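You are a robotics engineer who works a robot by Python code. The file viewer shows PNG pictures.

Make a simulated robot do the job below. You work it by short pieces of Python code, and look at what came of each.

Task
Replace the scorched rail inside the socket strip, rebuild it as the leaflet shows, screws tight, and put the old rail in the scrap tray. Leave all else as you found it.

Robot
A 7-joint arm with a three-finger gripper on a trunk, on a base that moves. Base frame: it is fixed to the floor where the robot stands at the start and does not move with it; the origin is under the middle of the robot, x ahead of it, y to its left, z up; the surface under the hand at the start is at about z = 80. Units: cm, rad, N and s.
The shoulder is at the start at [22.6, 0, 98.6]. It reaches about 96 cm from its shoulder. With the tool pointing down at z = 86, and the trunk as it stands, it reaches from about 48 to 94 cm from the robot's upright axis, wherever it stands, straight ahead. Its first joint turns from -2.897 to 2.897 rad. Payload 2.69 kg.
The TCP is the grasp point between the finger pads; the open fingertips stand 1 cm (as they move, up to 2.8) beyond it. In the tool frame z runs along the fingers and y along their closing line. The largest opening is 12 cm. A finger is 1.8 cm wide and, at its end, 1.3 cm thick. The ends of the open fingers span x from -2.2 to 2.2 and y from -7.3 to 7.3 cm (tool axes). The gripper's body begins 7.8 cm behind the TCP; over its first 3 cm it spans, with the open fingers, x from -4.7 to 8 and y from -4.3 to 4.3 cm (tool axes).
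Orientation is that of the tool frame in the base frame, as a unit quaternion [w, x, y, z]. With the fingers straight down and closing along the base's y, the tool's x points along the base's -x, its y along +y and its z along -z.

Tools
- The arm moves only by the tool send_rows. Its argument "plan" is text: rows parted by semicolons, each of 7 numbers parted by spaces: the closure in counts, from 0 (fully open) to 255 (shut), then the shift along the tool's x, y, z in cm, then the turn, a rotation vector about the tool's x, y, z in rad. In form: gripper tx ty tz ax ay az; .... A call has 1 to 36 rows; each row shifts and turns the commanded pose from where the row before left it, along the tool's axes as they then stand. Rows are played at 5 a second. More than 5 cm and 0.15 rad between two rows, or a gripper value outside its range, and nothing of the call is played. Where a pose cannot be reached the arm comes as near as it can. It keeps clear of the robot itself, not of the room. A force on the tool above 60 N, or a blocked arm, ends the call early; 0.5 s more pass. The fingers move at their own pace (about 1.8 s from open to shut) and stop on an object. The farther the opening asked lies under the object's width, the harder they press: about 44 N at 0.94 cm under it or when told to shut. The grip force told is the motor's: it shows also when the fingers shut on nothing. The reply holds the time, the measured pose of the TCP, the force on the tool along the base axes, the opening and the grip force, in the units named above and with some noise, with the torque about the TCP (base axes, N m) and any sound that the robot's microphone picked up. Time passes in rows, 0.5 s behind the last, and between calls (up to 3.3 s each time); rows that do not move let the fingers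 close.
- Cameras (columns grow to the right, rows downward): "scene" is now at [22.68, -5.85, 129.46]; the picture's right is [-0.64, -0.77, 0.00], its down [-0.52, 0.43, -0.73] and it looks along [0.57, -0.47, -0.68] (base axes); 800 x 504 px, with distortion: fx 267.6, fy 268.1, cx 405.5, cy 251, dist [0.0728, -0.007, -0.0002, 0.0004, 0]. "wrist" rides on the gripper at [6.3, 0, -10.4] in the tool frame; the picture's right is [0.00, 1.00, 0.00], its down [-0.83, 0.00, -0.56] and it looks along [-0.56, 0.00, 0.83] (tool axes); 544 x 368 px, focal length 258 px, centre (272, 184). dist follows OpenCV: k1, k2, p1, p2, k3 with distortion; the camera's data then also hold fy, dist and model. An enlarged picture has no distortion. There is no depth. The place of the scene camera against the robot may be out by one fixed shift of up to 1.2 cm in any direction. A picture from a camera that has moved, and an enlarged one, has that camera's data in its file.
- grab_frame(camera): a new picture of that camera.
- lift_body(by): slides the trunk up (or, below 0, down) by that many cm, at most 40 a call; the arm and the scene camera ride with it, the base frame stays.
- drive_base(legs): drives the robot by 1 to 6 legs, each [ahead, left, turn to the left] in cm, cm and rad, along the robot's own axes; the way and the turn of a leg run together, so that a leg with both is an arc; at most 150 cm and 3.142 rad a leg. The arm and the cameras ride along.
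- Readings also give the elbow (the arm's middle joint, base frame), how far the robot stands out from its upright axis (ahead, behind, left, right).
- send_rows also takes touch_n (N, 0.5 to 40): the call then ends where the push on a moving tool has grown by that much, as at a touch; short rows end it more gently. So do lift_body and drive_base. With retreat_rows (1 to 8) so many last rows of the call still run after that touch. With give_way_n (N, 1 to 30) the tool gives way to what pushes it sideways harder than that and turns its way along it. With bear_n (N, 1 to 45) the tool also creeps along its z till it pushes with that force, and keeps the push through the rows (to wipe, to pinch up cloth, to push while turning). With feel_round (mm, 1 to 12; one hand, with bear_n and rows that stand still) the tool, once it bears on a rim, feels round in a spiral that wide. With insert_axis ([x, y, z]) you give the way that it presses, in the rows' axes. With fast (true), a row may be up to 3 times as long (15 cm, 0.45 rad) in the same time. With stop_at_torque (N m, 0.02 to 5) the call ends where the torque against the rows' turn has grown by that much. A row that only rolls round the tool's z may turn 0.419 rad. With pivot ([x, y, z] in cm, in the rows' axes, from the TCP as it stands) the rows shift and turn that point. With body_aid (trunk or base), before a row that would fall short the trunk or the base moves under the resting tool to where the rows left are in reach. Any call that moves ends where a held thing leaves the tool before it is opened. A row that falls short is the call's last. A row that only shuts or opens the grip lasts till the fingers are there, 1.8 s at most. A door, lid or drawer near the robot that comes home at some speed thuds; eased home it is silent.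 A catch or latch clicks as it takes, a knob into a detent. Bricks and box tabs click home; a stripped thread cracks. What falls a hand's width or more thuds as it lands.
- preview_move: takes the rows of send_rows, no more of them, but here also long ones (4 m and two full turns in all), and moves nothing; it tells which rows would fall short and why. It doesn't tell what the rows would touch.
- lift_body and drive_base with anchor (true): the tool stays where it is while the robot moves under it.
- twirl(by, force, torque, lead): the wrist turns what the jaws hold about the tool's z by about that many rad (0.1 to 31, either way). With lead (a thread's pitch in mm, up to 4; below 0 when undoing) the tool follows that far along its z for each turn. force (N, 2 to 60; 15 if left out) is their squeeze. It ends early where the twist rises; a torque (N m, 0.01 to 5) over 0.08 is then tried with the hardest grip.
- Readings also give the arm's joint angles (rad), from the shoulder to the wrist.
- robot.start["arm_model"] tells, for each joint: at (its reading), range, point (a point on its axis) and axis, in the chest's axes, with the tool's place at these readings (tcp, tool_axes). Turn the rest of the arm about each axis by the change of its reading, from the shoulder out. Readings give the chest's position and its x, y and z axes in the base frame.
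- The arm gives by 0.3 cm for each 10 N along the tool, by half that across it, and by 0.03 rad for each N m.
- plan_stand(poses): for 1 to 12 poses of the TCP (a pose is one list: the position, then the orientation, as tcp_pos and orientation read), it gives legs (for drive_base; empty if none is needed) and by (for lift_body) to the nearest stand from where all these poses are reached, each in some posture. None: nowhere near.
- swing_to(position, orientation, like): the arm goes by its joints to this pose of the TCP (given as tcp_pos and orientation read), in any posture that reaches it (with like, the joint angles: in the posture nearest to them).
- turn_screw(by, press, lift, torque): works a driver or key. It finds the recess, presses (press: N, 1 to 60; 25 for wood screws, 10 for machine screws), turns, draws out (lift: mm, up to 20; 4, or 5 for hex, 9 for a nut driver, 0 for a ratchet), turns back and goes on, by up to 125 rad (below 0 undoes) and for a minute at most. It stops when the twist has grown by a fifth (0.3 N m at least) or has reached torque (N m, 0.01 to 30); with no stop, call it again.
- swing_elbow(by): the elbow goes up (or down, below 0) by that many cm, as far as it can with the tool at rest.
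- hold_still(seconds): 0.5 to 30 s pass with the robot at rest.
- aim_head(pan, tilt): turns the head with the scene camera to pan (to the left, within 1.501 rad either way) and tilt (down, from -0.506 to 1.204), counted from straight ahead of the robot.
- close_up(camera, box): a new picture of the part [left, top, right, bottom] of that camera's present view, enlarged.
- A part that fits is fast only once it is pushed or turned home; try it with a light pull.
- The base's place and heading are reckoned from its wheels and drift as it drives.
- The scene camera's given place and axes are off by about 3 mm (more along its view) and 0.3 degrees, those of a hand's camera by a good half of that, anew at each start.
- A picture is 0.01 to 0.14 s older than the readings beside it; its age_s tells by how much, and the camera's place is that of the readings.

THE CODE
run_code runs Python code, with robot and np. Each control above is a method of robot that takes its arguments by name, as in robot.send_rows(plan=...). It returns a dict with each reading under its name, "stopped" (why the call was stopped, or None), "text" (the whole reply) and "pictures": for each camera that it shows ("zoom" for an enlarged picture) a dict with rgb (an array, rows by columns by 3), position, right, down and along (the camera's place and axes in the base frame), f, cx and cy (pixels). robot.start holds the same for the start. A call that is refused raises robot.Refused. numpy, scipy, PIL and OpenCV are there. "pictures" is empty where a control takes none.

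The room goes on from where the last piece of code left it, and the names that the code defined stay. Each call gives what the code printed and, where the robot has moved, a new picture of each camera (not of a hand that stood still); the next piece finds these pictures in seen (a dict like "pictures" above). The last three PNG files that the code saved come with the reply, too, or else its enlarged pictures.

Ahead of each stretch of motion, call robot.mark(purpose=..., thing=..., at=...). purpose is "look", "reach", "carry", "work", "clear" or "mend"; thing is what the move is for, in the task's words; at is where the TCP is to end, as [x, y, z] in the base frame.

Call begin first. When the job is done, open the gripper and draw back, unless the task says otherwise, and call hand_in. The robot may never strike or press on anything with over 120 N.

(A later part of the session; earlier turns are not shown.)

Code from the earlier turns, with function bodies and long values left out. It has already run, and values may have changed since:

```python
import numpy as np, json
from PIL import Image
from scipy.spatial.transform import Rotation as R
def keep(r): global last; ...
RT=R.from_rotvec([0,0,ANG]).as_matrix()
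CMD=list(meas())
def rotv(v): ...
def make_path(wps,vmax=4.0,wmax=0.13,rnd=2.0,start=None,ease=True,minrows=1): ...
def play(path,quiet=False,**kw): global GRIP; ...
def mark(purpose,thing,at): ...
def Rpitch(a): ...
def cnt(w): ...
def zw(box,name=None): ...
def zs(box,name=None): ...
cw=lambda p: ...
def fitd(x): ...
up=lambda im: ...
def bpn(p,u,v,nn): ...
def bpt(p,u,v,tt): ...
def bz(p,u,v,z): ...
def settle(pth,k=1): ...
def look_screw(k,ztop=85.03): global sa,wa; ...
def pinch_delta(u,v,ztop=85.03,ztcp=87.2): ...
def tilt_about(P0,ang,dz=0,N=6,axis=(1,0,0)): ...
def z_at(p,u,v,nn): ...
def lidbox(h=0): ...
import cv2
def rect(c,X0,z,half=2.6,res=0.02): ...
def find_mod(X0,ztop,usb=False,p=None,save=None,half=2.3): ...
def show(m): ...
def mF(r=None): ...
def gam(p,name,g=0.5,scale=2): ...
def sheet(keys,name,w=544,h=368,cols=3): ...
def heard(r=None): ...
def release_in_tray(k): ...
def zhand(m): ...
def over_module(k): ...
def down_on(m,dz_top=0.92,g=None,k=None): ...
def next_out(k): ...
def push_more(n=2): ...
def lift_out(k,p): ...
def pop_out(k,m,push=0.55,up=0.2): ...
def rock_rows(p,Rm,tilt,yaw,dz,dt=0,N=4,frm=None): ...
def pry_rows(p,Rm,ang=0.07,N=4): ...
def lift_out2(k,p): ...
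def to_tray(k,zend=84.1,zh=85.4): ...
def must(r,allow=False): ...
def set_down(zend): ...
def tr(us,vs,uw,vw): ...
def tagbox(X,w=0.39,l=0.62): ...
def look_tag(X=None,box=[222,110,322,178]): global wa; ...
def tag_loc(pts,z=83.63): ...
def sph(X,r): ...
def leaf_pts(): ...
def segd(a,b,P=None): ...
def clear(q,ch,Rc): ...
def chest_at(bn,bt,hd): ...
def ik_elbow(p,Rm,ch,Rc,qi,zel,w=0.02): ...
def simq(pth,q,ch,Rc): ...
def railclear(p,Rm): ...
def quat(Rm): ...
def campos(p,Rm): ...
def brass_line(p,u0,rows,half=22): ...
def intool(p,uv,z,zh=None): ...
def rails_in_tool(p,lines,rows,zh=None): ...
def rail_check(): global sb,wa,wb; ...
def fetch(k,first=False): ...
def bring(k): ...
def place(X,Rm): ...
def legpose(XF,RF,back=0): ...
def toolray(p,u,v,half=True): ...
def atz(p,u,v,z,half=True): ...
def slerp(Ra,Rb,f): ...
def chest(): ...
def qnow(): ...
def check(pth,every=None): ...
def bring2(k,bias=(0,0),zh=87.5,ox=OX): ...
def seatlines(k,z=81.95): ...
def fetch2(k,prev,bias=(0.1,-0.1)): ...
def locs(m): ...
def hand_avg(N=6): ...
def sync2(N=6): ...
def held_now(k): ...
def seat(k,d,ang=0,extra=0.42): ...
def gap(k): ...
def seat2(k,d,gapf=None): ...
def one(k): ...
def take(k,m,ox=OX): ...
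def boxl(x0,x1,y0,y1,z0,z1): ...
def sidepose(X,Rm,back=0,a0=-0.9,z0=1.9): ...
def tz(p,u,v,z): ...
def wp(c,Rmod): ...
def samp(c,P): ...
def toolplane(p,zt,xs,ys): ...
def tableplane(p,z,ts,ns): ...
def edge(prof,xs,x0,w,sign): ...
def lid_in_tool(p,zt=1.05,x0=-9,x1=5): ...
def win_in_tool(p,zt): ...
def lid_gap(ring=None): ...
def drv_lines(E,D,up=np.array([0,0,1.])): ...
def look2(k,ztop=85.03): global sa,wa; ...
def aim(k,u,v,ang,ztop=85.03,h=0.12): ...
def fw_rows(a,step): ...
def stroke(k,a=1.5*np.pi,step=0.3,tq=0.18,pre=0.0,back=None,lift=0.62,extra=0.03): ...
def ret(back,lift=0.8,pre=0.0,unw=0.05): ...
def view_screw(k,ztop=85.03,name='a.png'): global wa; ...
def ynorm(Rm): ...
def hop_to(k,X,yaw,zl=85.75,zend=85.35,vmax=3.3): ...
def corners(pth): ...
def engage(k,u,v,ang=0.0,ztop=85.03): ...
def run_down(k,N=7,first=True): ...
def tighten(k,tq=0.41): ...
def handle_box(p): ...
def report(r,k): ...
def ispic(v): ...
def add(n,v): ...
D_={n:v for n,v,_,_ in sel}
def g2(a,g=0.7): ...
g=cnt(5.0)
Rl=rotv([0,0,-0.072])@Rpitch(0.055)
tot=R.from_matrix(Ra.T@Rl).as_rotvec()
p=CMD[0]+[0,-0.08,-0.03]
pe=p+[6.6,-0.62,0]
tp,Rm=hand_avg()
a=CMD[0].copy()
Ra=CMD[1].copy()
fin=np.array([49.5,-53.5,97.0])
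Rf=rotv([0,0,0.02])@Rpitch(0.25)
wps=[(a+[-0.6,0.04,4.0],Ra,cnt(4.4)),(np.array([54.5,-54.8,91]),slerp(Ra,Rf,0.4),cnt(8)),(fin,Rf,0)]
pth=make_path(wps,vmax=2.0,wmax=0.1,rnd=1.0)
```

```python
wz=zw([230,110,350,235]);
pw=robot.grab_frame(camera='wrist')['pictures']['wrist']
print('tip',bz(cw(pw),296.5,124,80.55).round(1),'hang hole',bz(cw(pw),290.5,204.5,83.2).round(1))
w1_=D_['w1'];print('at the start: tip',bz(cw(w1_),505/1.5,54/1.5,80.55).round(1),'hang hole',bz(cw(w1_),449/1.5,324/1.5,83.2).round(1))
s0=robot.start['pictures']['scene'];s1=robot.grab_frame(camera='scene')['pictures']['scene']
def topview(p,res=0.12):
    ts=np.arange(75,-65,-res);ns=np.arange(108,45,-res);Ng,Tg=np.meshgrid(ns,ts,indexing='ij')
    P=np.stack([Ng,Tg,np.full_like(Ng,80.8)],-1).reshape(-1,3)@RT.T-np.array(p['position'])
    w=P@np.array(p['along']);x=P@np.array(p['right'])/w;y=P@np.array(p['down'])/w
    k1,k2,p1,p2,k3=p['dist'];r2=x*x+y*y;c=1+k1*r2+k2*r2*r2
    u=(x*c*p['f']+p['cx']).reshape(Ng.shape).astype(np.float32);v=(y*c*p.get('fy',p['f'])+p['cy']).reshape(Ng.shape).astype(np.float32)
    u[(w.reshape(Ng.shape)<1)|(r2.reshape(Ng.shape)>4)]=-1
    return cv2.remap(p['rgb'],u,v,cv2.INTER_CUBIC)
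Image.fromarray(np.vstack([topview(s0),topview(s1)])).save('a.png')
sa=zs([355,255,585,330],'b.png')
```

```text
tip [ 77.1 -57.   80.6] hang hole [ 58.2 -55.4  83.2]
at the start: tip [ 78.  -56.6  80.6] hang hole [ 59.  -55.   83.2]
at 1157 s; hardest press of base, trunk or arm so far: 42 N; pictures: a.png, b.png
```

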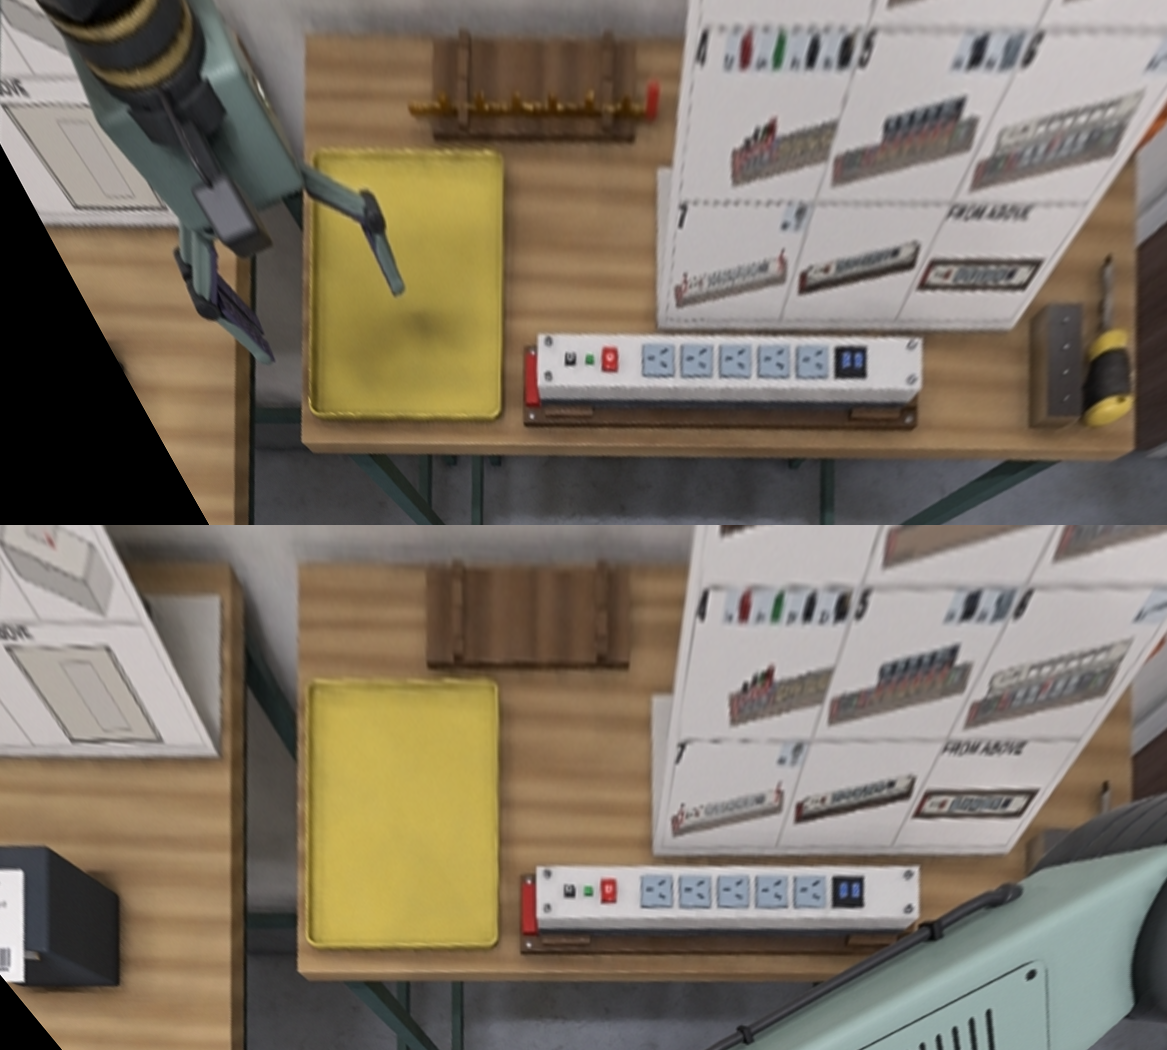

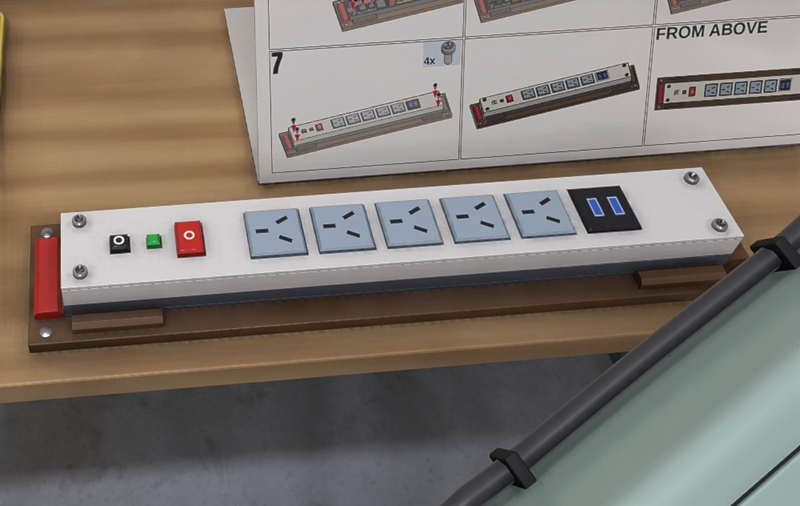

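Request:
hand_in()

```text
Handed in.
```

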